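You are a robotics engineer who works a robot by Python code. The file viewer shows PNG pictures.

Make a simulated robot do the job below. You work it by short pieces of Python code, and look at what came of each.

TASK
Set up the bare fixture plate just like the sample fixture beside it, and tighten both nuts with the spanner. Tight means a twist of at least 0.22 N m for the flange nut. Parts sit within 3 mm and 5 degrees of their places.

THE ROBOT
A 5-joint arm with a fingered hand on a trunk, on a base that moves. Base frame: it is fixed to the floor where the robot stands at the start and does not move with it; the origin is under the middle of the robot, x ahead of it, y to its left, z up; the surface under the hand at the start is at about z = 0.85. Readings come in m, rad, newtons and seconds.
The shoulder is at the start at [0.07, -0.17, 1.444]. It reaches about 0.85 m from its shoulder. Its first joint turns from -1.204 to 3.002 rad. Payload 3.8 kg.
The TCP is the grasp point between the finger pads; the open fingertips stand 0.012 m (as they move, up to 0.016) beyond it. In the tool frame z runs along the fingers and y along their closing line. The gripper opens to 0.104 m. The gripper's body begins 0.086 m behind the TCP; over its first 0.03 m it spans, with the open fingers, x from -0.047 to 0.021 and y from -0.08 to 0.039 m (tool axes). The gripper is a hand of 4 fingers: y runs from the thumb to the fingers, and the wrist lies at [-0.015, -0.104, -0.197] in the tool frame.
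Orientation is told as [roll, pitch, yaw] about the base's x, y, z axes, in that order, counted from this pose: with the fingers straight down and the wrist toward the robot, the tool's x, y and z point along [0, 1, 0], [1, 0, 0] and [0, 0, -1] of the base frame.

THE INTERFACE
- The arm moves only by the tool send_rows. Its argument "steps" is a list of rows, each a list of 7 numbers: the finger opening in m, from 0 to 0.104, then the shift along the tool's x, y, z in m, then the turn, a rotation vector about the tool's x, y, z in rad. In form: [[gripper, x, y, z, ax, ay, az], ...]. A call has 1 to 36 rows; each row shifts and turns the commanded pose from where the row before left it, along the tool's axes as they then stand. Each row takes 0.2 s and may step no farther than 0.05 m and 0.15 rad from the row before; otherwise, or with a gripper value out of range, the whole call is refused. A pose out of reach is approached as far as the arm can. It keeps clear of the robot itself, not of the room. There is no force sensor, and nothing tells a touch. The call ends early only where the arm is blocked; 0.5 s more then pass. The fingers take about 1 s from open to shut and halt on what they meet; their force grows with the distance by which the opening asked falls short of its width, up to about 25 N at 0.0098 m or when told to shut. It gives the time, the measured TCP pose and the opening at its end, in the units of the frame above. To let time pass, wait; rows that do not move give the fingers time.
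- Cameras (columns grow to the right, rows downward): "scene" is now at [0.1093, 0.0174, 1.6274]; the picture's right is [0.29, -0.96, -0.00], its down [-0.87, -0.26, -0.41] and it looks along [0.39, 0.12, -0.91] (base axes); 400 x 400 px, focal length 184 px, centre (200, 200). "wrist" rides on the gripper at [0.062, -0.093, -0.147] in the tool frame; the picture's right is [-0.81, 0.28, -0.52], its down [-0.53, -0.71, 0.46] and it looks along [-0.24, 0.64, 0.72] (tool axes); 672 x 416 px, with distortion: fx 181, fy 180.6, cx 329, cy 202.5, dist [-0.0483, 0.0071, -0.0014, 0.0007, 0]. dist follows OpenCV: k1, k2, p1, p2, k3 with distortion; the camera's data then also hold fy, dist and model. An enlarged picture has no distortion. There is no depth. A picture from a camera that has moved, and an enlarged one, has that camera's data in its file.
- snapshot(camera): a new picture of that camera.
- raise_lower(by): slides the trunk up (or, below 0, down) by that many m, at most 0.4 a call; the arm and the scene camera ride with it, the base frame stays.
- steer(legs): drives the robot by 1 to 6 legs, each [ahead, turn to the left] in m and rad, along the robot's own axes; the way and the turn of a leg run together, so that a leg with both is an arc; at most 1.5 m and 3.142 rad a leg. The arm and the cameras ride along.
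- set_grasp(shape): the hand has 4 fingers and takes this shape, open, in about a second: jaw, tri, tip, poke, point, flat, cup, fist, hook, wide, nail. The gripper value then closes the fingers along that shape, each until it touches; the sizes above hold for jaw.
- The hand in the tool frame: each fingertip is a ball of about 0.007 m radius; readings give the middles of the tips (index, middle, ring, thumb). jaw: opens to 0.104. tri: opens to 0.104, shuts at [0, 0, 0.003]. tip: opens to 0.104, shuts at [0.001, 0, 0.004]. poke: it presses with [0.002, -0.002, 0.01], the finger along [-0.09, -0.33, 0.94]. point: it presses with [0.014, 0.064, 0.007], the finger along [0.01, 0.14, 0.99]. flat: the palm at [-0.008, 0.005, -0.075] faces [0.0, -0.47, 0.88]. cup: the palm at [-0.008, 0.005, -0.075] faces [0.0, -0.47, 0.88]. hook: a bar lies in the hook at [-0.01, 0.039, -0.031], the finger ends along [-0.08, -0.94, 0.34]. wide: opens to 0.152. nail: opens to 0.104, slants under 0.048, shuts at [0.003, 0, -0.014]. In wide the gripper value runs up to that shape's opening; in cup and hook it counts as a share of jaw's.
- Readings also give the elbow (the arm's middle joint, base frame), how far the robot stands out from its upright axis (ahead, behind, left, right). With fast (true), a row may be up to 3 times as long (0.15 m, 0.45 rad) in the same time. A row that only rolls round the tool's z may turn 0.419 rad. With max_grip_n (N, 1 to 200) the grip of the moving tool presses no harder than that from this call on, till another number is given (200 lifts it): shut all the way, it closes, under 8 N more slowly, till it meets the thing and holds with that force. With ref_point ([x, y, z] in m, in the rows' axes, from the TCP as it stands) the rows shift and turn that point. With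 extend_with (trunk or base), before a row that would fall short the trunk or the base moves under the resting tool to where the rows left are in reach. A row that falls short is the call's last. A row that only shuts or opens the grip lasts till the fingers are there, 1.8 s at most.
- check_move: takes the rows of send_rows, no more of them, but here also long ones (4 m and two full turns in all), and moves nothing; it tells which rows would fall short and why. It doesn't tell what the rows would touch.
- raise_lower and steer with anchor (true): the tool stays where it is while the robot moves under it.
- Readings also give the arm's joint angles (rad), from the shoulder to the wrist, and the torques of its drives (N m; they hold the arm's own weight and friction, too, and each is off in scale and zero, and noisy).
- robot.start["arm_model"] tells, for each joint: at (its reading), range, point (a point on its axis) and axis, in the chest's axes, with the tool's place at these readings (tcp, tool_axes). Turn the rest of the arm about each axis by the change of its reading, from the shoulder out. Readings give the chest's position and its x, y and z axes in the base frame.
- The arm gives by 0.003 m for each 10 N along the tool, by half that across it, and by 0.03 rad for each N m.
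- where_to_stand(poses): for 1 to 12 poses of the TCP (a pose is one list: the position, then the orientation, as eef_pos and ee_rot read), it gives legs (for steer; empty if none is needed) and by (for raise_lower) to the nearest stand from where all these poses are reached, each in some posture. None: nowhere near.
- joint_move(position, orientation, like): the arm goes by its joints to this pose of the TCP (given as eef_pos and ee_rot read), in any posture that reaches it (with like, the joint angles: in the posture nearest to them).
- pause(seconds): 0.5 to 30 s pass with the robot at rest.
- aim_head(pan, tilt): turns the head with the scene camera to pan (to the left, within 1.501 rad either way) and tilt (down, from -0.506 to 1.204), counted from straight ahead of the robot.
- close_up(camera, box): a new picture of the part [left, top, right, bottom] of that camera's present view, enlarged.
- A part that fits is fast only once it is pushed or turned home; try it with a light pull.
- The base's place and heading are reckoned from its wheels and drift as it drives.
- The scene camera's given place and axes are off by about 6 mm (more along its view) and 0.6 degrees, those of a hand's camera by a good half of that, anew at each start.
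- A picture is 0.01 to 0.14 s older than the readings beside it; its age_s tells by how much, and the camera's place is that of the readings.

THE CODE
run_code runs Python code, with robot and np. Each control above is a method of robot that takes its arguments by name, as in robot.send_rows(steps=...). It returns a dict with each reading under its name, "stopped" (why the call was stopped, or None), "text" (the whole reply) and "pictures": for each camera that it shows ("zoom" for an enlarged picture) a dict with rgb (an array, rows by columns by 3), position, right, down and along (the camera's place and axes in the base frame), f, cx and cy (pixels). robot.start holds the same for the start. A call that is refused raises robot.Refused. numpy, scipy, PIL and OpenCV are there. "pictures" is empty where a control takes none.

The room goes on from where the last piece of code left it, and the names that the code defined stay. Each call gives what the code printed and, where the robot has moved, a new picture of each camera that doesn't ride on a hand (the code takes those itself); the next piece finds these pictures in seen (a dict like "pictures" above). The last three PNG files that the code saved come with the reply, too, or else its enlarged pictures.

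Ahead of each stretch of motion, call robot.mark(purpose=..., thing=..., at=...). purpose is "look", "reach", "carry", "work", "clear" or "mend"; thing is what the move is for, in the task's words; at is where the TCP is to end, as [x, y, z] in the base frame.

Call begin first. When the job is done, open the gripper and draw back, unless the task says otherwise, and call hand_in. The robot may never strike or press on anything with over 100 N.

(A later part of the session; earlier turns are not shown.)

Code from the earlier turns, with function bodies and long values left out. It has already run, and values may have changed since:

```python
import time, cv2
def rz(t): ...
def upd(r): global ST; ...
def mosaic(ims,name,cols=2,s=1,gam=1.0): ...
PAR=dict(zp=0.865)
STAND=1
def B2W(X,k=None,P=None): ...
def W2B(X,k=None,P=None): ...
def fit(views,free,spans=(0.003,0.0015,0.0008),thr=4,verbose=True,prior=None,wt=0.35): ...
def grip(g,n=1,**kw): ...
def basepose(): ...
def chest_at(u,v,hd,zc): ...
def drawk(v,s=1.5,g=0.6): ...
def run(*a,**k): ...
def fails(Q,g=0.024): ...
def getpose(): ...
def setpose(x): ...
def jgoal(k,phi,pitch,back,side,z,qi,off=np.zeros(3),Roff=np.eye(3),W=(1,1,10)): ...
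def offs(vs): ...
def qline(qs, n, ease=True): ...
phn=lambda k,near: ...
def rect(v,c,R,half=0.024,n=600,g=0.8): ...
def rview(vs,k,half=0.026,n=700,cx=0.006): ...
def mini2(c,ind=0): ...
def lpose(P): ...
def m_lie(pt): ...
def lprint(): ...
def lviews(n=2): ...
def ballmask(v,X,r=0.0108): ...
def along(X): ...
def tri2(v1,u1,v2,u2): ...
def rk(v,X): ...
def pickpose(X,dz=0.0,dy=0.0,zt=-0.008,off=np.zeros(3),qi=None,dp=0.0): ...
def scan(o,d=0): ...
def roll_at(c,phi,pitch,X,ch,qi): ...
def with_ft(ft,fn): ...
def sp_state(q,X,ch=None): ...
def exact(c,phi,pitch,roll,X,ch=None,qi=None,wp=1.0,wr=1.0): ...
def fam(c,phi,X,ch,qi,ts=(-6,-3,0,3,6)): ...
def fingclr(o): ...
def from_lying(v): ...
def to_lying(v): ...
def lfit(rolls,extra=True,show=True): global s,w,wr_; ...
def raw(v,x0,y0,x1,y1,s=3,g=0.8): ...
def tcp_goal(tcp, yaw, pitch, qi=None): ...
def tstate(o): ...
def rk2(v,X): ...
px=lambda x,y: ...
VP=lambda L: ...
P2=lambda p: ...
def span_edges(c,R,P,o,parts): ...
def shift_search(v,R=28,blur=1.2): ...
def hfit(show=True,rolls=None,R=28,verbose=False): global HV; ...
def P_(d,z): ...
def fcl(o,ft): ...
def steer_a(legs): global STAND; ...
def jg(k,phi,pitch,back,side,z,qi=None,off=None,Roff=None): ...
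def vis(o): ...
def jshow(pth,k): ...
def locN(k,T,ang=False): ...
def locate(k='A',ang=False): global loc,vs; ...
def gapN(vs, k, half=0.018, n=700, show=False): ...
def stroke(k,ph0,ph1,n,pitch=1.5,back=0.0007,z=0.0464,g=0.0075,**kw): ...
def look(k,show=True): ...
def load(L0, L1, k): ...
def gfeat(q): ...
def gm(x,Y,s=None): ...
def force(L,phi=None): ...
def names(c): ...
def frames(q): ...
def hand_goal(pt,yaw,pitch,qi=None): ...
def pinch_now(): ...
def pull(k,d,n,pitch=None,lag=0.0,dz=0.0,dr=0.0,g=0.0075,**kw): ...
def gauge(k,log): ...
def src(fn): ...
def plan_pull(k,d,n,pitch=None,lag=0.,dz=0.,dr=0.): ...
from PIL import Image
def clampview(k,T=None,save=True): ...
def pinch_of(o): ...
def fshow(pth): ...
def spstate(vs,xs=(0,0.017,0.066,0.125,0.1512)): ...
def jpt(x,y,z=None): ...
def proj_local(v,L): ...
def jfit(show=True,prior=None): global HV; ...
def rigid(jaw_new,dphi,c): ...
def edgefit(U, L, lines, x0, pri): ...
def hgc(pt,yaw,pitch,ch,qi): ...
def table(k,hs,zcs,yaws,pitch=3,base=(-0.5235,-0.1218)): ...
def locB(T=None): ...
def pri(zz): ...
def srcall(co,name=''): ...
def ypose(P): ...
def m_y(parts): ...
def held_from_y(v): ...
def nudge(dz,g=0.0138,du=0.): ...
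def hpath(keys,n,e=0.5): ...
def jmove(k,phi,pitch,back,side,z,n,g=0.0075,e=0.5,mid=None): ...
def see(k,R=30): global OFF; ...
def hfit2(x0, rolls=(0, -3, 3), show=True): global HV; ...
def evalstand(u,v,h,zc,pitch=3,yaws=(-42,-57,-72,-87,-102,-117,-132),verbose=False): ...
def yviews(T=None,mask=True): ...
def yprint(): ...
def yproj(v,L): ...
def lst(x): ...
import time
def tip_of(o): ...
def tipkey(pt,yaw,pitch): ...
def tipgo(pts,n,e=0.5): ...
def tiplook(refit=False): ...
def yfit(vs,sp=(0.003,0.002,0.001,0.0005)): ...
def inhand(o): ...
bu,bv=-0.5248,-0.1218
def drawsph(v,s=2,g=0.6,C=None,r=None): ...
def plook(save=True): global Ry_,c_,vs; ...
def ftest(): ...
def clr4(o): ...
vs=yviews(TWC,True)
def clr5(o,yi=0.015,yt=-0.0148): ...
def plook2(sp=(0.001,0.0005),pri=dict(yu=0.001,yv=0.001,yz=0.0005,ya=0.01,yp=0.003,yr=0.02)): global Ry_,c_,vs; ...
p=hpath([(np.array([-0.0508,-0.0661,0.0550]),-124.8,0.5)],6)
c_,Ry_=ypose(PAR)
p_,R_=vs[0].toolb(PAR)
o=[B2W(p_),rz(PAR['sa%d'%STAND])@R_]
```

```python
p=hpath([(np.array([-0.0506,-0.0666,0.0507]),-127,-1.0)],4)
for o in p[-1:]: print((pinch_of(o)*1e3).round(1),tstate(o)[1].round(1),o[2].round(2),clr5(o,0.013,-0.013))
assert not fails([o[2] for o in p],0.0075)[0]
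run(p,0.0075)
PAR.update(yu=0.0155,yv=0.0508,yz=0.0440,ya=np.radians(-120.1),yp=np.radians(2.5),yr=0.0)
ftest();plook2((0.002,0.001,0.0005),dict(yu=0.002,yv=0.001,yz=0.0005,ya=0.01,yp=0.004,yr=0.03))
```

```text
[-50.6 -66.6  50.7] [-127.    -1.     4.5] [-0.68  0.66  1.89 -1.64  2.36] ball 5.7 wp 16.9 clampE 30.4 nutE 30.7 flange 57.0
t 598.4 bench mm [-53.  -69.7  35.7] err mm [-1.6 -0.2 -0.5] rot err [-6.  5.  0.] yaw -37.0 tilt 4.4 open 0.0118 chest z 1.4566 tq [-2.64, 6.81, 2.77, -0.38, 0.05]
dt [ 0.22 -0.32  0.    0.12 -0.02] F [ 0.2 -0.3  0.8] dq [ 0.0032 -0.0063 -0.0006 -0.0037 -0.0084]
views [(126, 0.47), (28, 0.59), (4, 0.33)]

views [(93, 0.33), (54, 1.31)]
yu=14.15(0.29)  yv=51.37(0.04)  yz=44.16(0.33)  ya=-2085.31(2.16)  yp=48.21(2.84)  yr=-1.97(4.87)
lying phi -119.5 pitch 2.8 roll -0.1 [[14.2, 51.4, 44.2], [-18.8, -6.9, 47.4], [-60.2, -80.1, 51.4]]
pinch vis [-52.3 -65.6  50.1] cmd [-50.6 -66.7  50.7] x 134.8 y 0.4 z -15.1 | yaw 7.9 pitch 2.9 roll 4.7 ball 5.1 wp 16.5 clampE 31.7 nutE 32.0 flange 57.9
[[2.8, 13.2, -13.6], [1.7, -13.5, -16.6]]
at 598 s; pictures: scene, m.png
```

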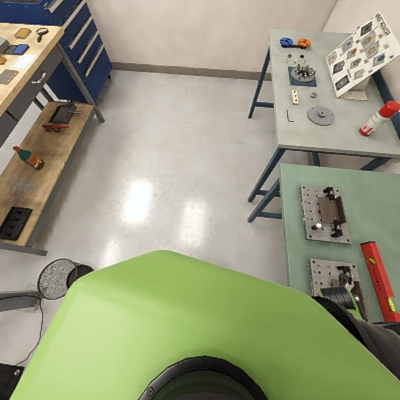

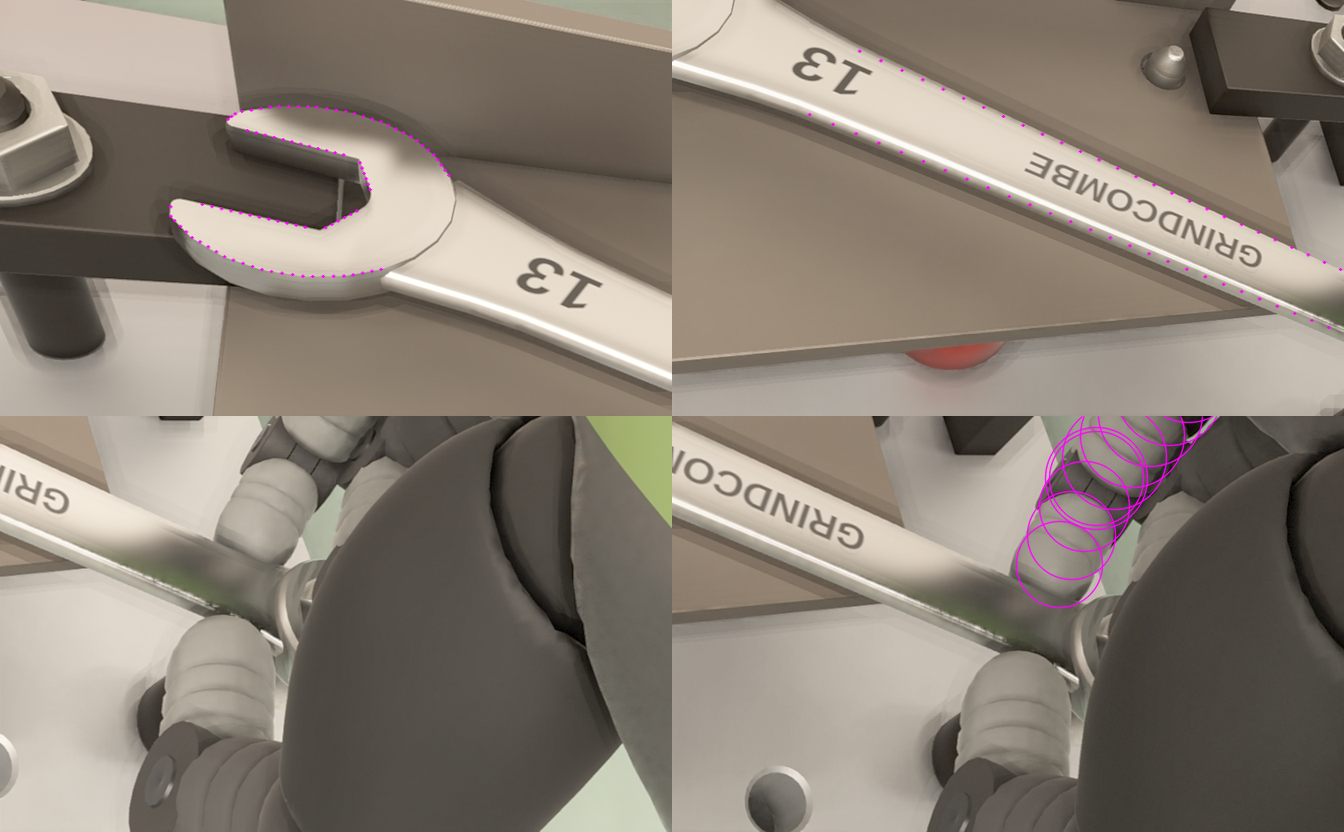

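```python
res=[]
t0=time.time()
PP=np.array([-0.0188,-0.0069,0.0479])
for d in (-0.16,-0.08,0,0.08):
    u_,v_=bu+d*np.cos(np.radians(79.7)),bv+d*np.sin(np.radians(79.7))
    for h in (48,52,56,60,64,68,72,76,80):
        for zc in (1.37,1.40,1.43,1.457,1.485):
            for pitch in (0,3):
                e=evalstand(u_,v_,h,zc,pitch)
                if e is None: continue
                Rl,Q=e
                if Q[:,0].min()<-1.03 or Q[:,1].max()>1.35 or np.abs(Q[:,3]).max()>1.98: continue
                q,r,c=hgc(PP,-119.5,pitch+2.8,chest_at(u_,v_,h,zc),np.array([-0.5,0.66,1.64,-1.3,2.0]))
                res.append((np.abs(Rl[:-1]-2.5).max(),d,h,zc,pitch,r,Rl[::-1].round(1).tolist(),Q[:,0].min().round(2),Q[:,1].max().round(2),np.abs(Q[:,3]).max().round(2)))
res.sort(key=lambda r:r[0])
for r in res[:25]: print('%.1f d %.2f h %d zc %.3f p %d pinch %.1f'%r[:6],*r[6:])
print(time.time()-t0)
```

```text
2.2 d -0.08 h 72 zc 1.457 p 3 pinch -6.3 [1.5, 3.1, 0.5, 0.3, 1.0, 1.7, 2.3, 3.3] -0.8 1.1 1.71
2.6 d 0.00 h 60 zc 1.430 p 3 pinch -10.5 [2.3, 5.0, 1.3, 0.4, 0.6, 0.6, 0.2, -0.1] -0.83 1.19 1.71
2.6 d -0.08 h 68 zc 1.430 p 3 pinch -8.8 [3.2, 5.1, 2.6, 2.3, 2.5, 2.3, 1.8, 1.7] -0.8 1.17 1.79
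2.8 d -0.08 h 72 zc 1.457 p 0 pinch -6.3 [1.8, 3.7, 0.4, -0.3, 0.4, 1.1, 1.7, 2.5] -0.8 1.1 1.67
3.1 d -0.08 h 68 zc 1.430 p 0 pinch -8.5 [3.3, 5.6, 2.3, 1.8, 2.1, 2.0, 1.5, 1.1] -0.8 1.18 1.74
3.1 d -0.16 h 80 zc 1.485 p 3 pinch -5.4 [4.8, 5.6, 2.5, 1.6, 1.7, 2.2, 2.9, 4.3] -0.64 0.96 1.66
3.2 d -0.08 h 72 zc 1.485 p 3 pinch -7.9 [4.1, 5.3, 1.2, -0.3, -0.7, -0.5, -0.0, 1.0] -0.68 0.96 1.61
3.3 d -0.16 h 80 zc 1.457 p 0 pinch -3.7 [3.0, 4.4, 2.1, 2.2, 3.2, 4.1, 4.8, 5.8] -0.76 1.09 1.73
3.3 d 0.00 h 60 zc 1.430 p 0 pinch -10.1 [2.8, 5.8, 1.2, -0.1, 0.1, 0.2, -0.1, -0.6] -0.83 1.19 1.66
3.5 d -0.08 h 72 zc 1.430 p 3 pinch -4.8 [-3.2, -0.0, -1.0, 0.6, 2.7, 4.0, 4.7, 5.5] -0.96 1.31 1.8
3.6 d -0.16 h 76 zc 1.430 p 3 pinch -6.5 [4.8, 6.1, 4.5, 4.6, 4.9, 4.6, 4.3, 4.4] -0.75 1.15 1.84
3.8 d -0.08 h 72 zc 1.485 p 0 pinch -7.9 [4.9, 6.3, 1.5, -0.5, -1.1, -1.0, -0.6, 0.2] -0.68 0.96 1.56
3.9 d -0.16 h 76 zc 1.430 p 0 pinch -6.3 [4.7, 6.4, 4.1, 4.2, 4.6, 4.4, 3.9, 3.8] -0.76 1.16 1.8
3.9 d -0.16 h 80 zc 1.485 p 0 pinch -5.4 [5.3, 6.4, 2.6, 1.4, 1.3, 1.7, 2.3, 3.5] -0.64 0.96 1.62
4.0 d -0.08 h 76 zc 1.485 p 3 pinch -4.3 [0.2, 1.6, -1.1, -1.5, -0.6, 0.8, 2.4, 4.5] -0.78 1.01 1.62
4.0 d -0.16 h 80 zc 1.457 p 3 pinch -3.8 [2.9, 4.1, 2.4, 2.8, 3.8, 4.6, 5.4, 6.5] -0.76 1.09 1.76
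4.0 d 0.08 h 52 zc 1.430 p 3 pinch -11.2 [2.9, 6.5, 0.9, -0.8, -0.8, -0.4, -0.5, -0.7] -0.84 1.2 1.6
4.1 d 0.00 h 64 zc 1.457 p 3 pinch -8.4 [0.9, 3.2, -0.6, -1.6, -1.2, -0.5, 0.1, 0.9] -0.83 1.11 1.62
4.3 d -0.08 h 72 zc 1.430 p 0 pinch -4.7 [-3.5, 0.1, -1.8, -0.5, 1.8, 3.4, 4.1, 4.7] -0.97 1.31 1.76
4.5 d 0.00 h 56 zc 1.400 p 3 pinch -12.9 [3.6, 7.0, 3.4, 2.8, 2.7, 1.8, 0.3, -1.1] -0.83 1.29 1.8
4.5 d -0.08 h 76 zc 1.485 p 0 pinch -4.5 [0.7, 2.4, -1.2, -2.0, -1.3, 0.0, 1.6, 3.4] -0.78 1.01 1.58
4.6 d 0.00 h 64 zc 1.457 p 0 pinch -8.3 [1.6, 4.1, -0.6, -2.1, -1.9, -1.1, -0.5, 0.1] -0.83 1.11 1.57
4.8 d -0.08 h 64 zc 1.400 p 3 pinch -11.5 [4.9, 7.3, 4.9, 4.6, 4.1, 2.8, 1.2, -0.0] -0.79 1.26 1.88
4.9 d -0.08 h 76 zc 1.457 p 3 pinch -2.6 [-3.3, -1.0, -2.4, -1.3, 1.0, 3.1, 4.9, 6.9] -0.93 1.18 1.73
4.9 d 0.00 h 64 zc 1.485 p 3 pinch -9.9 [4.6, 6.3, 0.8, -1.6, -2.4, -2.4, -2.1, -1.3] -0.71 0.96 1.52
23.105539798736572
at 598 s; pictures: none, as the robot has not moved
```

```python
grip(0.021)
PAR['yp']=np.radians(2.6)
plook2((0.002,0.001,0.0005),dict(yu=0.002,yv=0.001,yz=0.0005,ya=0.01,yp=0.004,yr=0.05))
```

```text
t 599.7 bench mm [-52.7 -69.8  35.5] err mm [-1.3 -0.2 -0.7] rot err [-6.  4.  0.] yaw -37.0 tilt 4.4 open 0.0201 chest z 1.4566 tq [-2.57, 6.83, 2.85, -0.5, 0.05]
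tips [[2.0, 18.5, -13.9], [-9.1, -3.9, -48.2], [-24.6, -7.4, -56.0], [1.5, -18.1, -15.3]]
views [(125, 0.43), (27, 0.53), (4, 0.27)]

views [(93, 0.36), (53, 1.13)]
yu=13.82(0.29)  yv=50.97(0.04)  yz=44.28(0.33)  ya=-2082.73(2.15)  yp=47.96(2.84)  yr=-2.86(4.87)
lying phi -119.3 pitch 2.7 roll -0.2 [[13.8, 51.0, 44.3], [-19.0, -7.4, 47.5], [-60.2, -80.7, 51.5]]
pinch vis [-52.1 -65.7  49.9] cmd [-50.6 -66.7  50.7] x 134.2 y 0.4 z -15.3 | yaw 8.0 pitch 2.9 roll 4.7 ball 8.4 wp 17.6 clampE 27.7 nutE 28.3 flange 55.4
[[2.0, 18.5, -13.9], [1.5, -18.1, -15.3]]
at 600 s; pictures: scene, m.png
```

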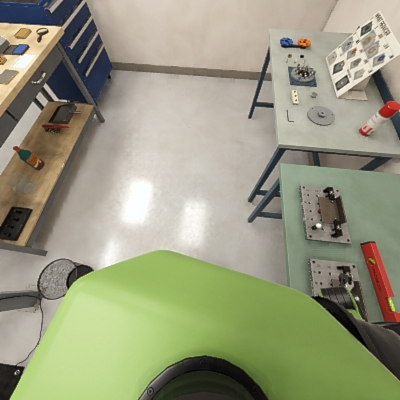

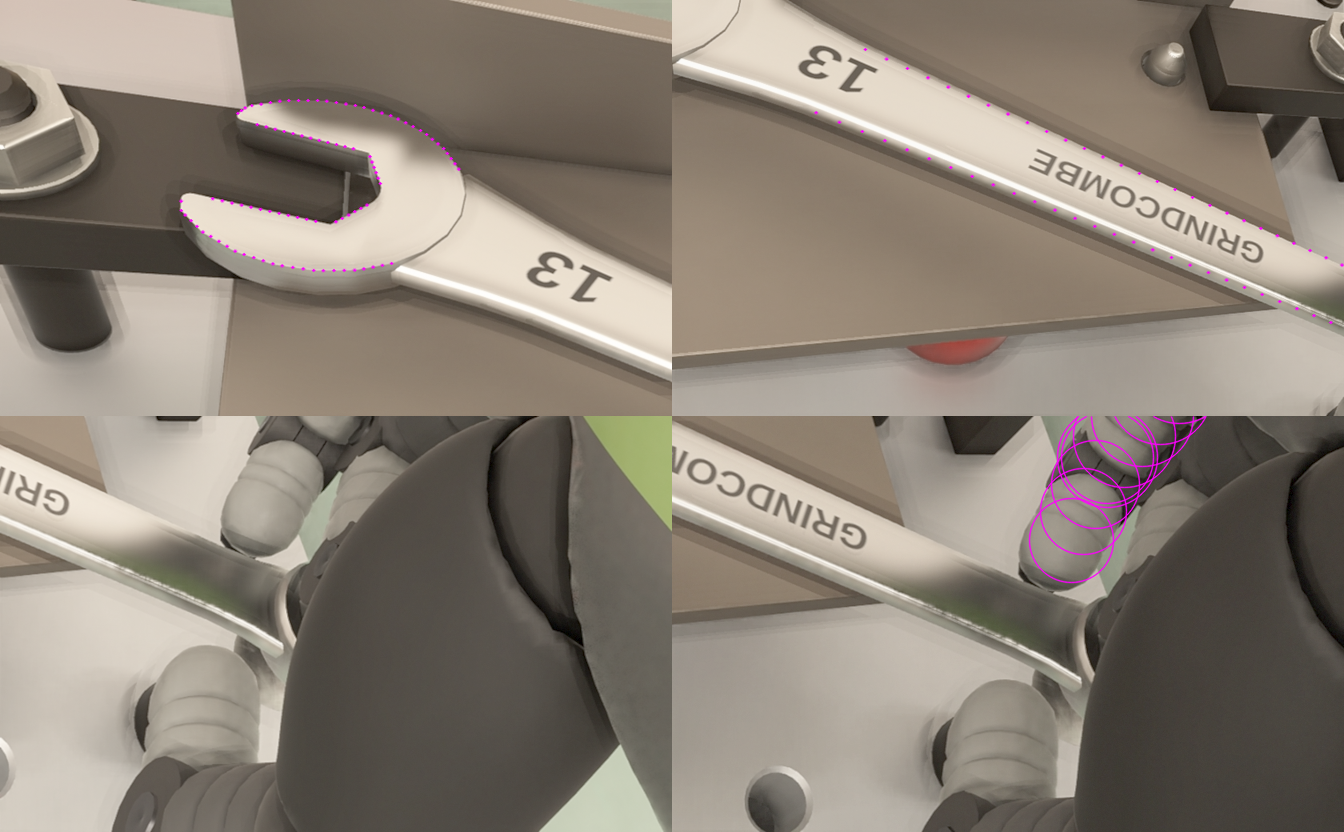

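```python
robot.mark(purpose='reach',thing='spanner',at=B2W(np.array([-0.019,-0.011,0.034])).tolist())
COR=np.array([0.0007,-0.0006,0.0002])
pt=c_+Ry_[:,0]*0.0672+[0,0,0.0006]+Ry_[:,1]*0.0008
mid=c_+Ry_[:,0]*0.10+[0,0,0.003]
p=hpath([(mid+[0.001,-0.0006,0],-122.5,1.0),(pt+COR,-119.3,2.7)],8)
for o in p: print((pinch_of(o)*1e3).round(1),tstate(o)[1].round(1),inhand(o))
print(clr5(p[-1],0.0185,-0.018))
assert not fails([o[2] for o in p],0.021)[0]
run(p,0.021)
ftest();plook()
```

```text
[-47.9 -61.7  51.3] [-126.2   -0.7    4.6] x 128.5 y -1.4 z -13.8 | yaw 7.1 pitch 2.8 roll 4.8
[-44.1 -54.7  51.8] [-125.1   -0.2    4.6] x 120.5 y -1.4 z -12.9 | yaw 6.0 pitch 2.5 roll 4.8
[-39.5 -46.3  52. ] [-123.8    0.4    4.7] x 111.0 y -1.4 z -12.2 | yaw 4.7 pitch 2.0 roll 4.8
[-34.5 -37.4  52.1] [-122.6    1.     4.7] x 100.8 y -1.4 z -11.6 | yaw 3.4 pitch 1.5 roll 4.8
[-29.4 -28.4  51.7] [-121.5    1.5    4.7] x 90.5 y -1.5 z -11.6 | yaw 2.2 pitch 1.1 roll 4.8
[-24.6 -20.2  50.6] [-120.5    2.     4.6] x 81.0 y -1.6 z -12.2 | yaw 1.2 pitch 0.6 roll 4.7
[-20.5 -13.3  49.3] [-119.8    2.4    4.5] x 73.0 y -1.7 z -13.1 | yaw 0.5 pitch 0.3 roll 4.6
[-17.7  -8.5  48.3] [-119.3    2.7    4.4] x 67.4 y -1.8 z -13.8 | yaw -0.0 pitch 0.1 roll 4.5
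ball 46.4 wp 6.8 clampE 18.4 nutE 30.8 flange 10.4
t 601.7 bench mm [-18.3 -12.1  35.1] err mm [0.2 0.2 1.1] rot err [-0.  3. -1.] yaw -29.2 tilt 5.0 open 0.0202 chest z 1.4566 tq [-0.7, 8.92, 2.93, -0.45, 0.08]
dt [ 0.1   0.51  0.06 -0.05  0.01] F [-0.5 -0.  -0.8] dq [-0.0023 -0.0015  0.002   0.      0.0014]
views [(126, 0.37), (38, 0.45), (9, 0.23)]

views [(93, 0.37), (20, 0.49)]
yu=14.67(0.25)  yv=51.43(0.14)  yz=43.50(0.35)  ya=-2087.95(1.75)  yp=46.16(2.63)  yr=8.45(5.41)
lying phi -119.6 pitch 2.6 roll 0.5 [[14.7, 51.4, 43.5], [-18.4, -6.7, 46.6], [-60.0, -79.8, 50.5]]
pinch vis [-18.8  -7.7  48.2] cmd [-17.6  -8.5  48.1] x 68.1 y -0.3 z -12.9 | yaw -0.3 pitch -0.1 roll 4.0 clr [13.4  6.6 33.1 -4.1]
[[2.0, 18.5, -13.9], [1.5, -18.1, -15.3]]
at 602 s; pictures: scene, m.png
```

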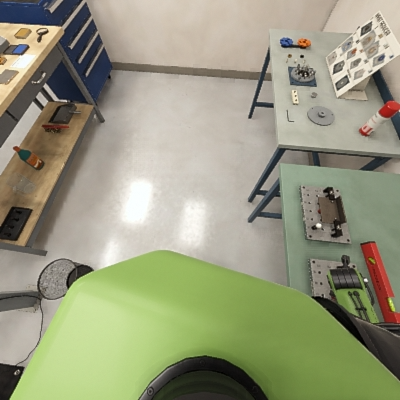

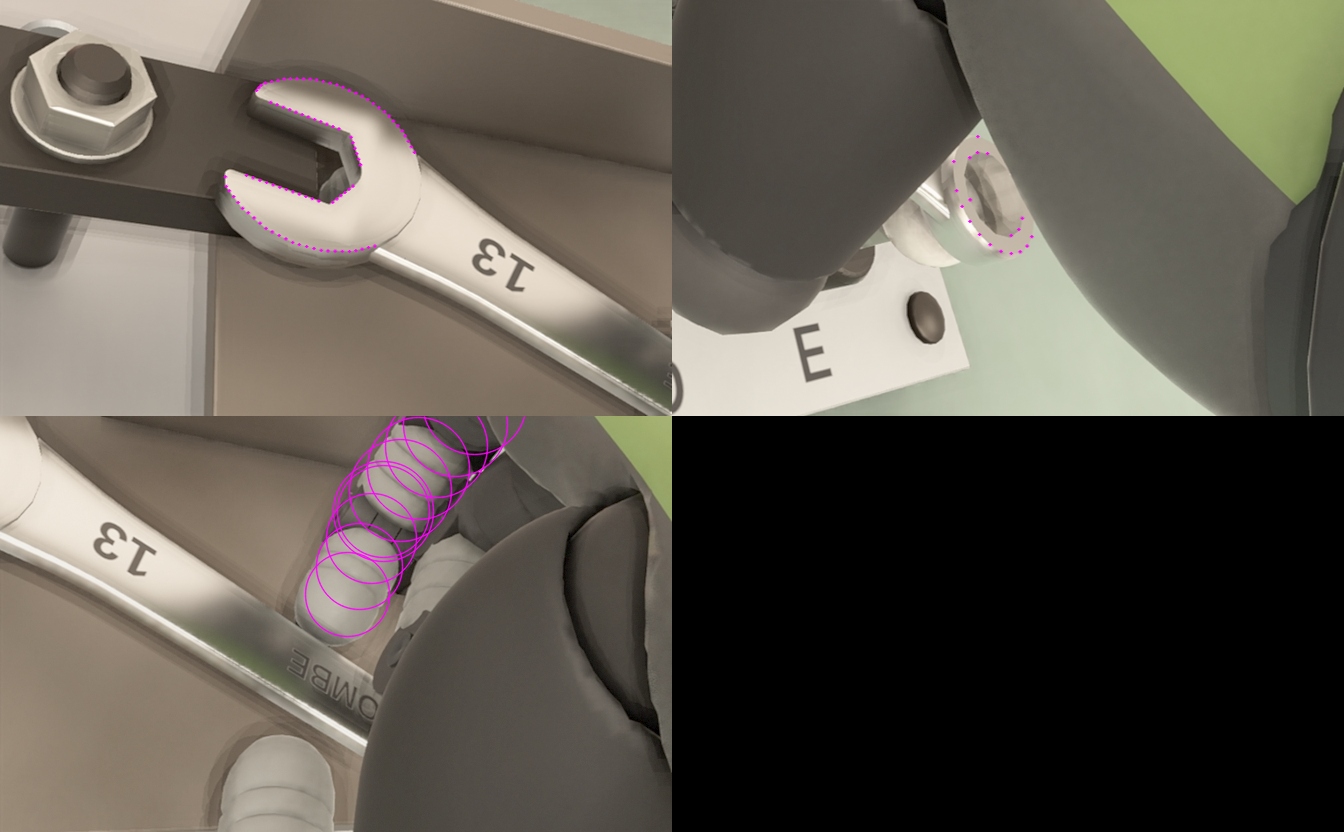

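```python
held_from_y(vs[0]);print(getpose())
src(hfit)
r_=hfit(True,None,28,True)
print(getpose())
```

```text
[ 0.0001 -0.0003 -0.0129  0.2599  0.1106  3.9756]
hfit : hviews 2 False ('n', 'bottom') call2 =>HV; None HV 0 binary_su =>keep; ringmask HV 2 binary_su =>keep; True HV 2 binary_su =>isring; getpose call0 copy|self call0 =>x0; build_lis =>out; rolls copy to_bool pop_jump_:to L1 pop_top (0, -5, 5) get_iter extended_ for_iter:to L3 =>dr; x0 copy|self call0 =>x; x 5 copy copy binary_su dr (+=) swap swap =>; setpose x call1 pop_top <code object uv at 0x55ecd3736470, file "code375", line 16> make_func =>uv; uv call0 unpack_se =>a; =>b; a shift_search HV 0 binary_su R call2 (+) =>a; b shift_search HV 2 binary_su R call2 (+) =>b; a b uv x build_tup <code object f at 0x7fa47cafb870, file "code375", line 20> make_func set_funct:closure =>f; least_squares f np r_ x None 3 binary_sl 1000.0 (*) x 3 5 binary_sl build_tup binary_su None ('diff_step',) call3 x =>z, f; z call1 pop_top fit HV 0 binary_su HV 2 binary_su build_lis 0.005 0.005 0.003 0.1 0.1 0.1 ('hx', 'hy', 'hz', 'ha', 'hb', 'hc') build_con (0.0006, 0.0004, 0.0003, 0.0002) 2.0 False ('thr', 'verbose') call5 pop_top out append|self hscore HV 0 binary_su 2 build_tup HV 2 binary_su 1 build_tup build_lis call1 getpose call0 copy|self call0 build_tup call1 pop_top extended_ jump_back:to L2 end_for pop_top out sort|self <code object <lambda> at 0x7fa47cb3f910, file "code375", line 25> make_func ('key',) call1 pop_top verbose to_bool pop_jump_:to L6 out get_iter for_iter:to L5 unpack_se =>sc; =>x; print '   %.2f' sc (%) x build_lis (1000.0, 1000.0, 1000.0, 1, 1, 1) list_exte (*) round|self 1 call1 call2 pop_top jump_back:to L4 end_for pop_top setpose out 0 binary_su 1 binary_su call1 pop_top hprint call0 pop_top print '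   score %.2f' out 0 binary_su 0 binary_su (%) 'opening' ST 'opening' binary_su np array|self ST 'fingertips' binary_su call1 0 3 build_lis binary_su 1000.0 (*) round|self 1 call1 tolist|self call0 call4 pop_top show to_bool pop_jump_:to L7 mosaic drawk HV 0 binary_su 1.0 0.8 call3 drawk HV 1 binary_su 1.0 0.8 call3 drawk HV 2 binary_su 1.0 1.1 call3 build_lis 'a.png' 2 call3 pop_top return_co:None return_co:None
   1.73 [  0.1  -0.4 -13.    0.2   0.2   4. ]
   2.70 [ -0.3  -1.2 -14.   -0.6   1.1   3.1]
   2.76 [  0.2  -0.3 -12.2   0.5  -0.4   6.5]
   jaw [ 71.09  -0.05 -13.22] pinch [  0.09  -0.35 -13.01] yaw 0.24 pitch 0.17 roll 4.02
   score 1.73 opening 0.0202 [[2.0, 18.5, -13.9], [1.5, -18.1, -15.3]]
[ 0.0001 -0.0004 -0.013   0.24    0.1726  4.0191]
at 602 s; pictures: a.png
```

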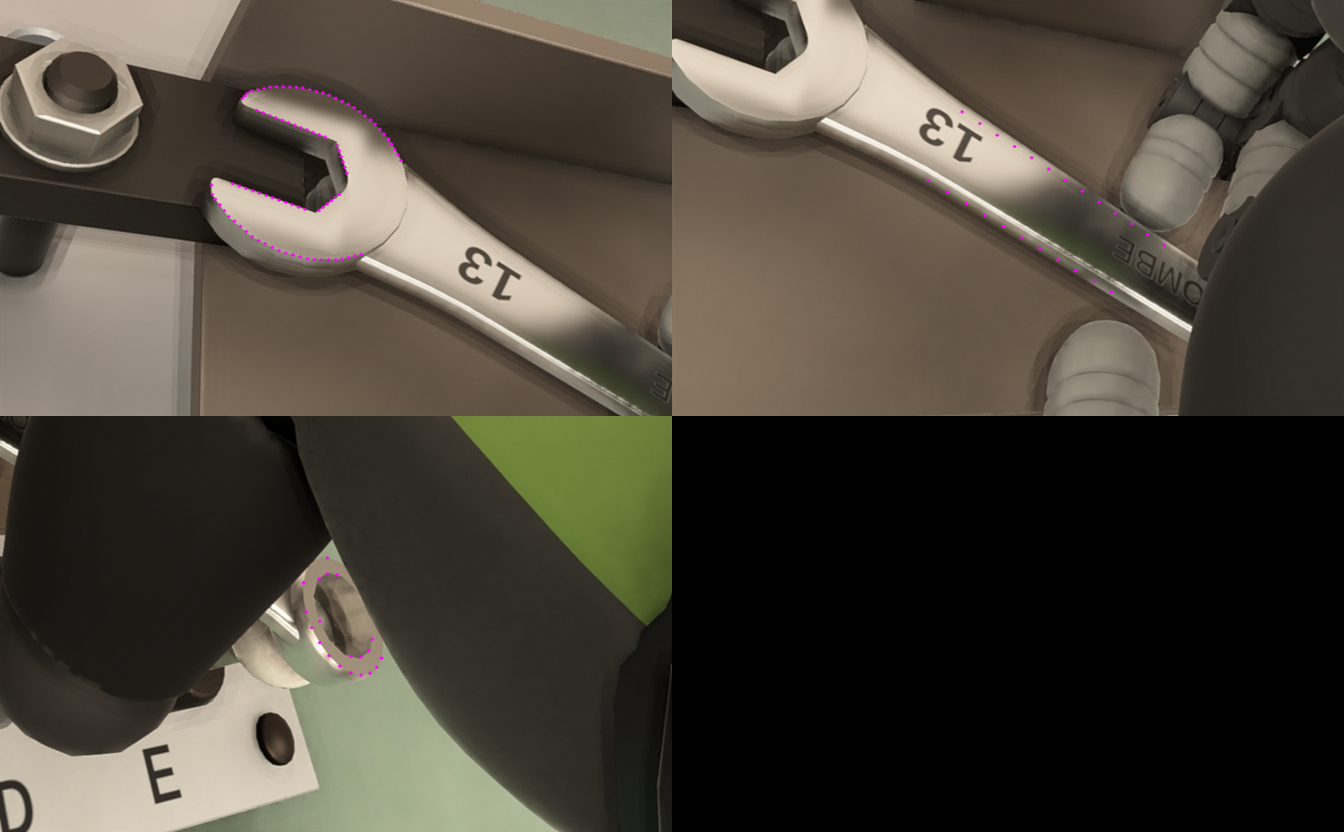

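```python
p=hpath([(pinch_now()+np.array([0.0008,0.0007,-0.0011]),-119.4,2.7)],1)
run(p,0.021)
setpose([-0.0009,-0.0007,-0.014,0.2,0.17,4.0])
hfit(False,(0,),20)
```

```text
t 602.3 bench mm [-18.5 -11.   31.9] err mm [-0.8  0.5 -0.8] rot err [ 1.  3. -1.] yaw -29.3 tilt 4.9 open 0.0202 chest z 1.4566 tq [-0.3, 7.95, 2.73, -0.38, 0.04]
   jaw [ 70.06  -0.13 -14.45] pinch [ -0.94  -0.43 -14.34] yaw 0.25 pitch 0.08 roll 3.83
   score 1.66 opening 0.0202 [[2.0, 18.5, -13.9], [1.5, -18.1, -15.3]]
at 602 s; pictures: scene, 5976_zoom.png, 5977_zoom.png, 5978_zoom.png
```

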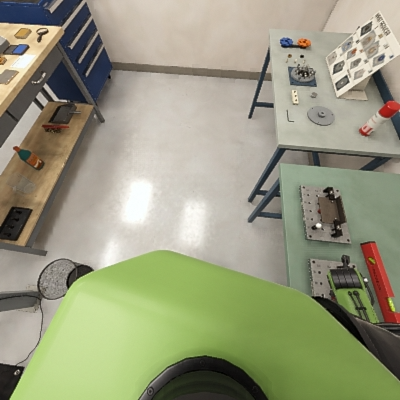

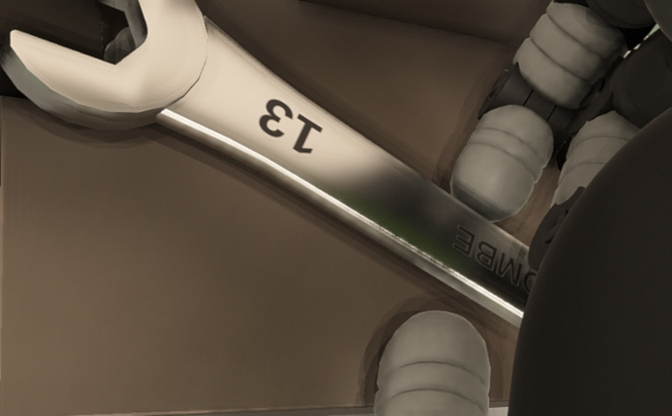

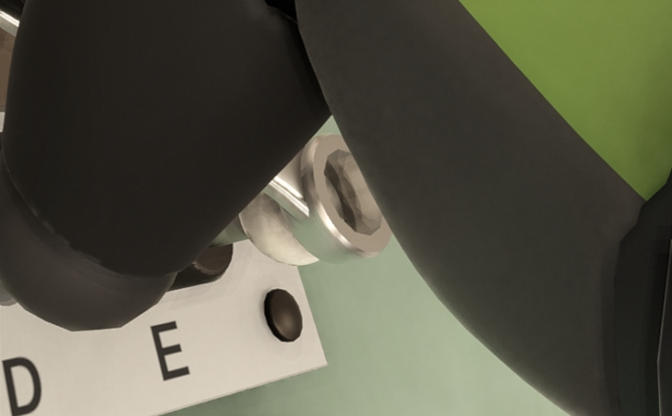

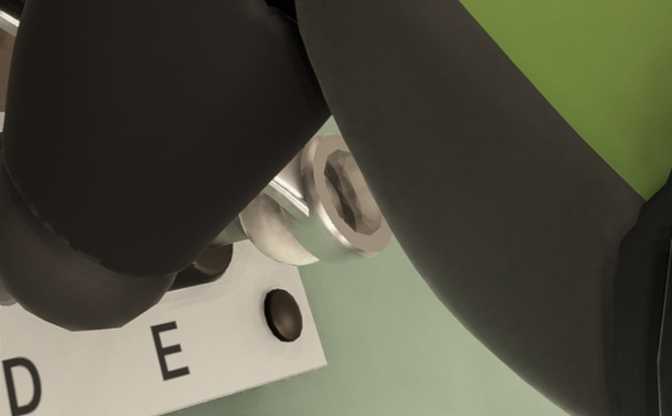

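```python
print(ST['stands out'],ST['robot x, y, heading'],ST['head pan, tilt'])
found=[]
def scan(name,o,d=0):
    if isinstance(o,dict):
        if 'rgb' in o and 'along' in o:
            if o['rgb'].shape[:2]==(400,400) and o['f']<250: found.append((name,o))
        elif d<3 and len(o)<40:
            for k,v in o.items(): scan(name+'.'+str(k),v,d+1)
    elif isinstance(o,(list,tuple)) and d<3 and len(o)<60:
        for i,v in enumerate(o): scan(name+'[%d]'%i,v,d+1)
    elif type(o).__name__=='View': scan(name+'.p',o.p,d+1)
for k,v in list(globals().items()):
    if k not in('found','PAR'): scan(k,v)
scan('start',robot.start)
Rs=rz(-PAR['sa%d'%STAND])
for n_,o in found: print(n_,W2B(np.array(o['position'])).round(2),(np.array(B2W(np.zeros(3)))*0+W2B(np.array(o['position'])+np.array(o['along']))-W2B(np.array(o['position']))).round(2))
```

```text
[0.322, 0.272, 0.309, 0.537] [-0.1353, -0.1546, 1.748] [0.293, 1.152]
seen.scene [-0.52 -0.01  0.77] [-0.05  0.4  -0.91]
s [-0.52 -0.01  0.8 ] [-0.05  0.4  -0.91]
sts.w0.pictures.scene [-0.23 -0.05  0.76] [ 0.41 -0.03 -0.91]
start.pictures.scene [-0.23 -0.05  0.76] [ 0.41 -0.03 -0.91]
at 602 s; pictures: none, as the robot has not moved
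```

```python
o=robot.start['pictures']['scene']
im=np.ascontiguousarray(cv2.resize(o['rgb'],None,fx=2.5,fy=2.5,interpolation=cv2.INTER_CUBIC).astype(np.uint8))
def prj(o,X):
    d=np.array(X)-np.array(o['position']); z=d@np.array(o['along'])
    return np.array([o['cx']+o['f']*(d@np.array(o['right']))/z,o['cy']+o['f']*(d@np.array(o['down']))/z])
for u_ in np.arange(-0.9,-0.19,0.1):
    for v_ in np.arange(-0.8,-0.29,0.1):
        X=B2W(np.array([u_,v_,0]));X[2]=0
        q=prj(o,X)*2.5
        cv2.circle(im,(int(q[0]),int(q[1])),3,(255,0,255),-1)
Image.fromarray(im).save('s.png')
```

```text
at 602 s; pictures: s.png
```

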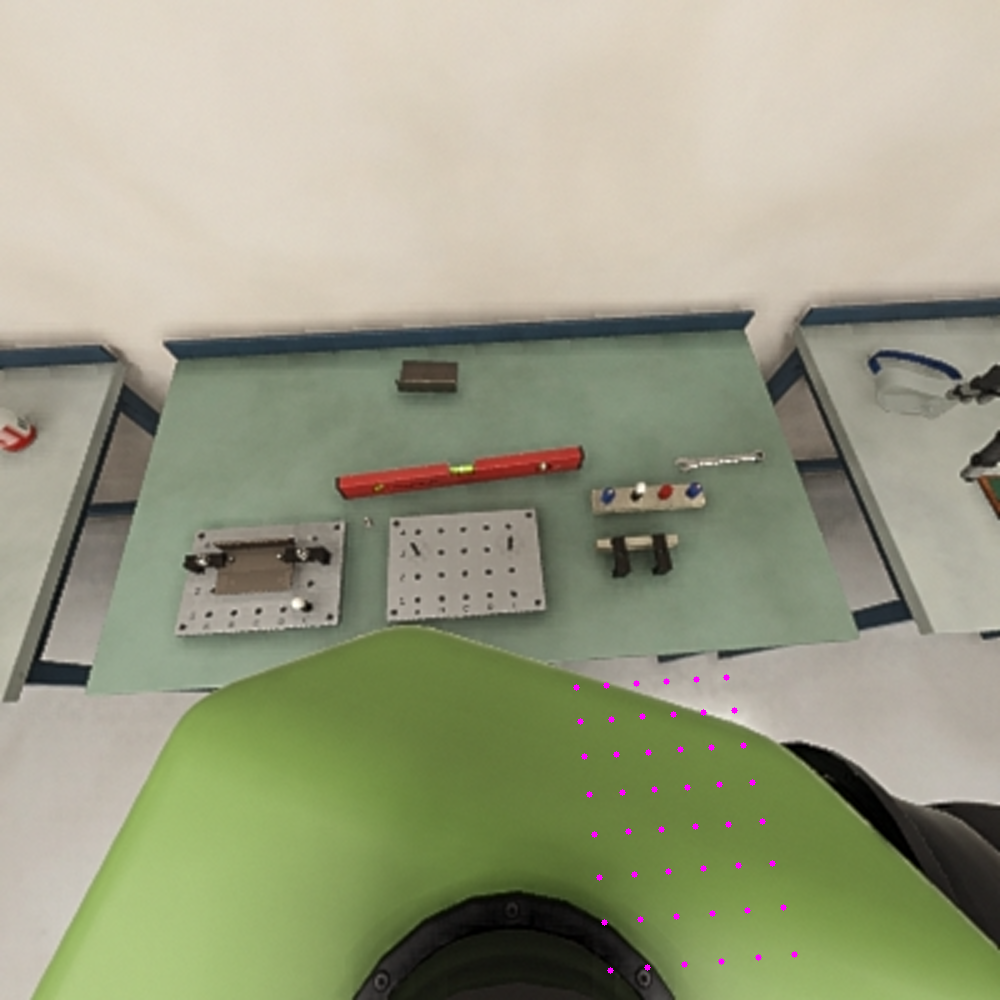

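```python
def arc_end(d,turn):
    c0,h0=basepose(); hm=np.radians(h0+turn/2)
    return c0[0]+d*np.cos(hm),c0[1]+d*np.sin(hm),h0+turn
for d in (-0.10,-0.12,-0.14,-0.16,-0.18):
    for turn in (-8,-6,-4,-2,0):
        u_,v_,h=arc_end(d,turn)
        e=evalstand(u_,v_,h,1.4566,0)
        if e is None: continue
        Rl,Q=e
        print(d,turn,Rl[::-1].round(1),Q[:,0].min().round(2),Q[:,1].max().round(2),np.abs(Q[:,3]).max().round(2),Q[:,2].max().round(2),Q[:,4].max().round(2))
```

```text
-0.1 -8 [5.1 6.7 2.8 1.5 1.5 1.6 1.6 1.8] -0.72 1.05 1.67 1.73 2.1
-0.1 -6 [2.6 4.4 1.2 0.6 1.4 2.1 2.7 3.5] -0.78 1.09 1.68 1.73 2.15
-0.1 -4 [ 0.   2.1 -0.5 -0.3  1.2  2.7  3.9  5.2] -0.85 1.13 1.69 1.74 2.19
-0.1 -2 [-2.6 -0.2 -2.2 -1.4  0.9  3.2  5.   6.9] -0.91 1.17 1.7 1.74 2.23
-0.1 0 [-5.1 -2.4 -4.  -2.6  0.6  3.7  6.2  8.6] -0.97 1.2 1.72 1.75 2.28
-0.12 -8 [7.7 9.  4.5 2.7 2.  1.4 0.9 0.8] -0.65 1.01 1.67 1.7 2.07
-0.12 -6 [5.2 6.7 3.  2.  2.  2.1 2.1 2.5] -0.71 1.05 1.68 1.71 2.11
-0.12 -4 [2.8 4.5 1.5 1.2 2.  2.8 3.4 4.2] -0.77 1.09 1.7 1.71 2.16
-0.12 -2 [ 0.3  2.2 -0.1  0.3  1.9  3.4  4.6  5.9] -0.84 1.13 1.71 1.72 2.2
-0.12 0 [-2.2  0.  -1.8 -0.7  1.7  4.   5.8  7.7] -0.9 1.16 1.72 1.73 2.24
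-0.14 -8 [10.2 11.2  6.1  3.7  2.3  1.1  0.2 -0.3] -0.58 0.97 1.67 1.66 2.03
-0.14 -6 [7.8 9.  4.7 3.1 2.5 1.9 1.4 1.4] -0.64 1.01 1.69 1.68 2.08
-0.14 -4 [5.4 6.7 3.3 2.5 2.6 2.7 2.7 3.1] -0.7 1.05 1.7 1.69 2.12
-0.14 -2 [3.  4.5 1.9 1.7 2.6 3.4 4.  4.9] -0.77 1.09 1.71 1.7 2.16
-0.14 0 [0.5 2.4 0.3 0.9 2.6 4.1 5.3 6.7] -0.83 1.13 1.73 1.7 2.21
-0.16 -8 [12.5 13.4  7.6  4.5  2.4  0.7 -0.7 -1.5] -0.51 0.93 1.67 1.63 2.0
-0.16 -6 [10.1 11.1  6.3  4.   2.7  1.6  0.6  0.3] -0.57 0.97 1.68 1.64 2.04
-0.16 -4 [7.8 8.9 5.  3.5 2.9 2.4 2.  2. ] -0.63 1.01 1.7 1.65 2.09
-0.16 -2 [5.5 6.8 3.6 2.9 3.1 3.2 3.3 3.8] -0.69 1.05 1.71 1.67 2.13
-0.16 0 [3.2 4.6 2.2 2.3 3.2 4.  4.6 5.6] -0.76 1.09 1.73 1.68 2.17
-0.18 -8 [14.7 15.4  8.8  5.1  2.4  0.1 -1.7 -2.7] -0.44 0.89 1.67 1.59 1.97
-0.18 -6 [12.4 13.2  7.7  4.7  2.7  1.1 -0.3 -1. ] -0.5 0.93 1.68 1.6 2.01
-0.18 -4 [10.1 11.   6.5  4.3  3.1  2.   1.1  0.8] -0.56 0.97 1.7 1.62 2.06
-0.18 -2 [7.9 8.9 5.2 3.9 3.4 2.9 2.5 2.6] -0.62 1.01 1.71 1.63 2.1
-0.18 0 [5.7 6.8 3.9 3.4 3.6 3.8 3.9 4.4] -0.68 1.05 1.73 1.64 2.14
at 602 s; pictures: none, as the robot has not moved
```

```python
grip(0.0075,max_grip_n=3)
hfit(True,(0,-2),20,True)
```

```text
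t 603.6 bench mm [-18.5 -11.1  31.8] err mm [-0.9  0.3 -0.9] rot err [-1.  3. -1.] yaw -29.3 tilt 5.0 open 0.0095 chest z 1.4566 tq [-0.65, 8.57, 3.02, -0.42, 0.08]
tips [[2.9, 10.7, -12.8], [-9.3, -4.0, -51.8], [-25.0, -7.1, -60.4], [2.0, -13.7, -15.3]]
   1.73 [ -0.9  -2.5 -14.6  -1.    0.2   1.9]
   3.26 [ -0.5  -0.9 -11.3   0.5  -2.3   3.5]
   jaw [ 70.09  -3.66 -14.85] pinch [ -0.9   -2.46 -14.58] yaw -0.97 pitch 0.21 roll 1.85
   score 1.73 opening 0.0095 [[2.9, 10.7, -12.8], [2.0, -13.7, -15.3]]
at 604 s; pictures: scene, a.png
```

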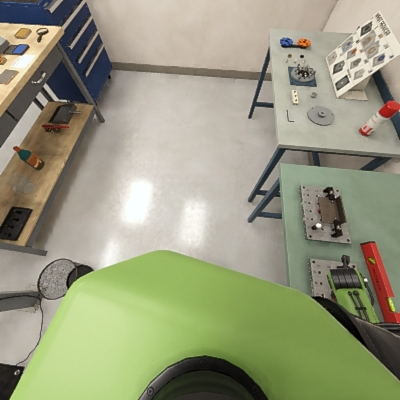

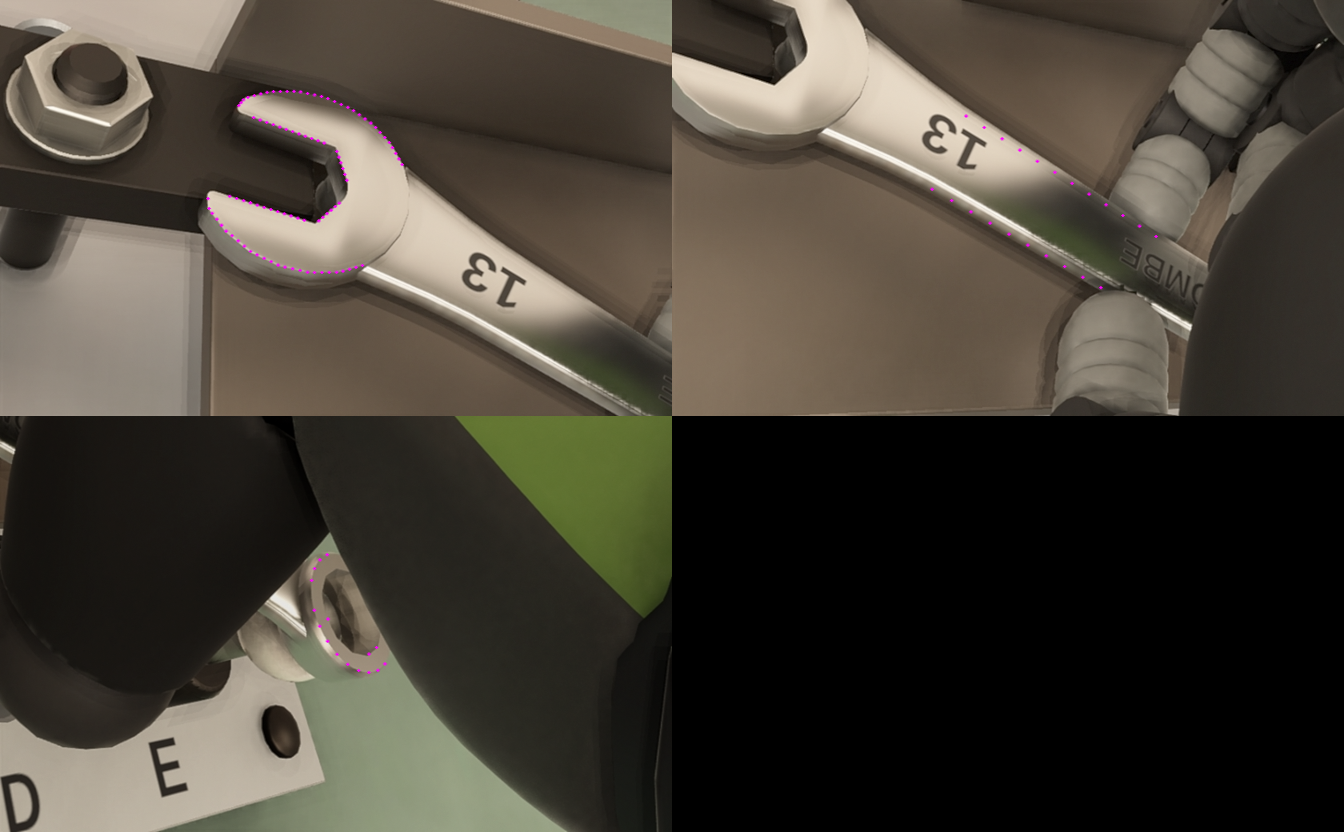

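```python
robot.mark(purpose='carry',thing='spanner to the second flange nut',at=B2W(np.array([0.071,-0.126,0.046])).tolist())
p=hpath([(pinch_now()+np.array([0.0003,0,0.0048]),-119.4,2.7)],3)
run(p,0.0075)
setpose([-0.0009,-0.002,-0.0139,-0.5,0.2,2.0])
hfit(True,(0,-2,2),24,True)
```

```text
t 604.6 bench mm [-18.1 -12.3  36.7] err mm [-0.8 -0.8 -0.8] rot err [-1.  5.  1.] yaw -29.2 tilt 5.3 open 0.0096 chest z 1.4566 tq [-1.08, 8.99, 3.3, -0.53, 0.13]
   1.57 [ -0.6  -2.4 -14.6  -0.6   2.1  -0.6]
   1.58 [ -0.6  -2.4 -14.6  -0.6   2.1  -0.7]
   1.58 [ -0.6  -2.4 -14.6  -0.7   2.1  -0.8]
   jaw [ 70.37  -3.16 -17.21] pinch [ -0.57  -2.36 -14.61] yaw -0.65 pitch 2.09 roll -0.59
   score 1.57 opening 0.0096 [[4.0, 10.8, -14.4], [3.1, -13.5, -15.4]]
at 605 s; pictures: scene, a.png
```

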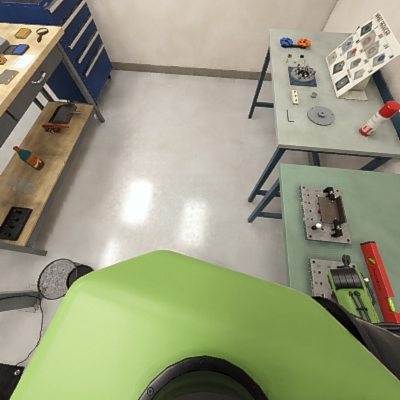

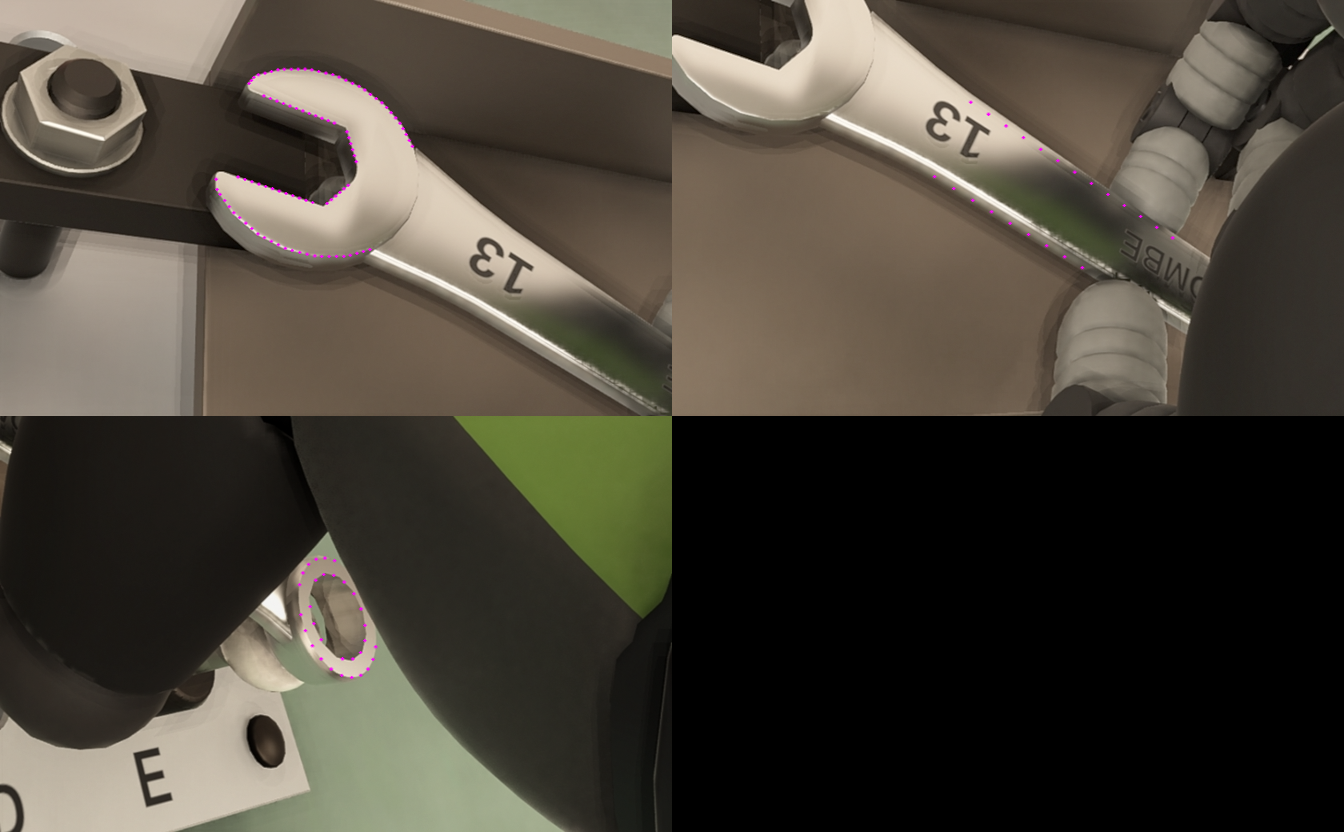

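```python
PAR.update(yu=0.0125,yv=0.052,yz=0.0505,ya=np.radians(-118.7),yp=np.radians(0.7),yr=np.radians(4.4))
plook(False)
p_,R_=vs[0].toolb(PAR)
# desired spanner pose
phd=np.radians(-121.0); ptd=np.radians(2.6)
axd=np.array([np.cos(phd)*np.cos(ptd),np.sin(phd)*np.cos(ptd),np.sin(ptd)])
ring_d=np.array([-0.060,-0.080,0.0508]); jd=ring_d-0.1512*axd
print('want jaw',jd*1e3,'at pinch',(jd+0.0674*axd)*1e3,'now',(c_+Ry_[:,0]*0.0674)*1e3)
dP=(jd+0.0674*axd)-(c_+Ry_[:,0]*0.0674); print(dP*1e3, np.degrees(phd-PAR['ya']),np.degrees(ptd-PAR['yp']))
```

```text
views [(130, 0.43), (42, 0.53), (10, 0.09)]

views [(93, 0.33), (31, 0.41)]
yu=12.74(0.22)  yv=53.04(0.13)  yz=50.25(0.31)  ya=-2068.47(1.51)  yp=11.51(2.21)  yr=95.79(5.60)
lying phi -118.5 pitch 0.7 roll 5.5 [[12.7, 53.0, 50.2], [-19.3, -5.8, 51.0], [-59.5, -79.8, 52.0]]
pinch vis [-17.4  -7.4  51. ] cmd [-16.6  -7.7  51.6] x 67.4 y -2.4 z -14.7 | yaw 0.7 pitch -2.1 roll -0.8 clr [18.6  9.7 34.5 -1.1]
[[4.0, 10.8, -14.4], [3.1, -13.5, -15.4]]
want jaw [17.7936 49.4703 43.9411] at pinch [-16.8842  -8.2433  46.9986] now [-19.4628  -6.1651  51.0209]
[ 2.5786 -2.0782 -4.0223] -2.485323443441842 1.9404725610039002
at 605 s; pictures: 6015_zoom.png, 6016_zoom.png, 6017_zoom.png
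```

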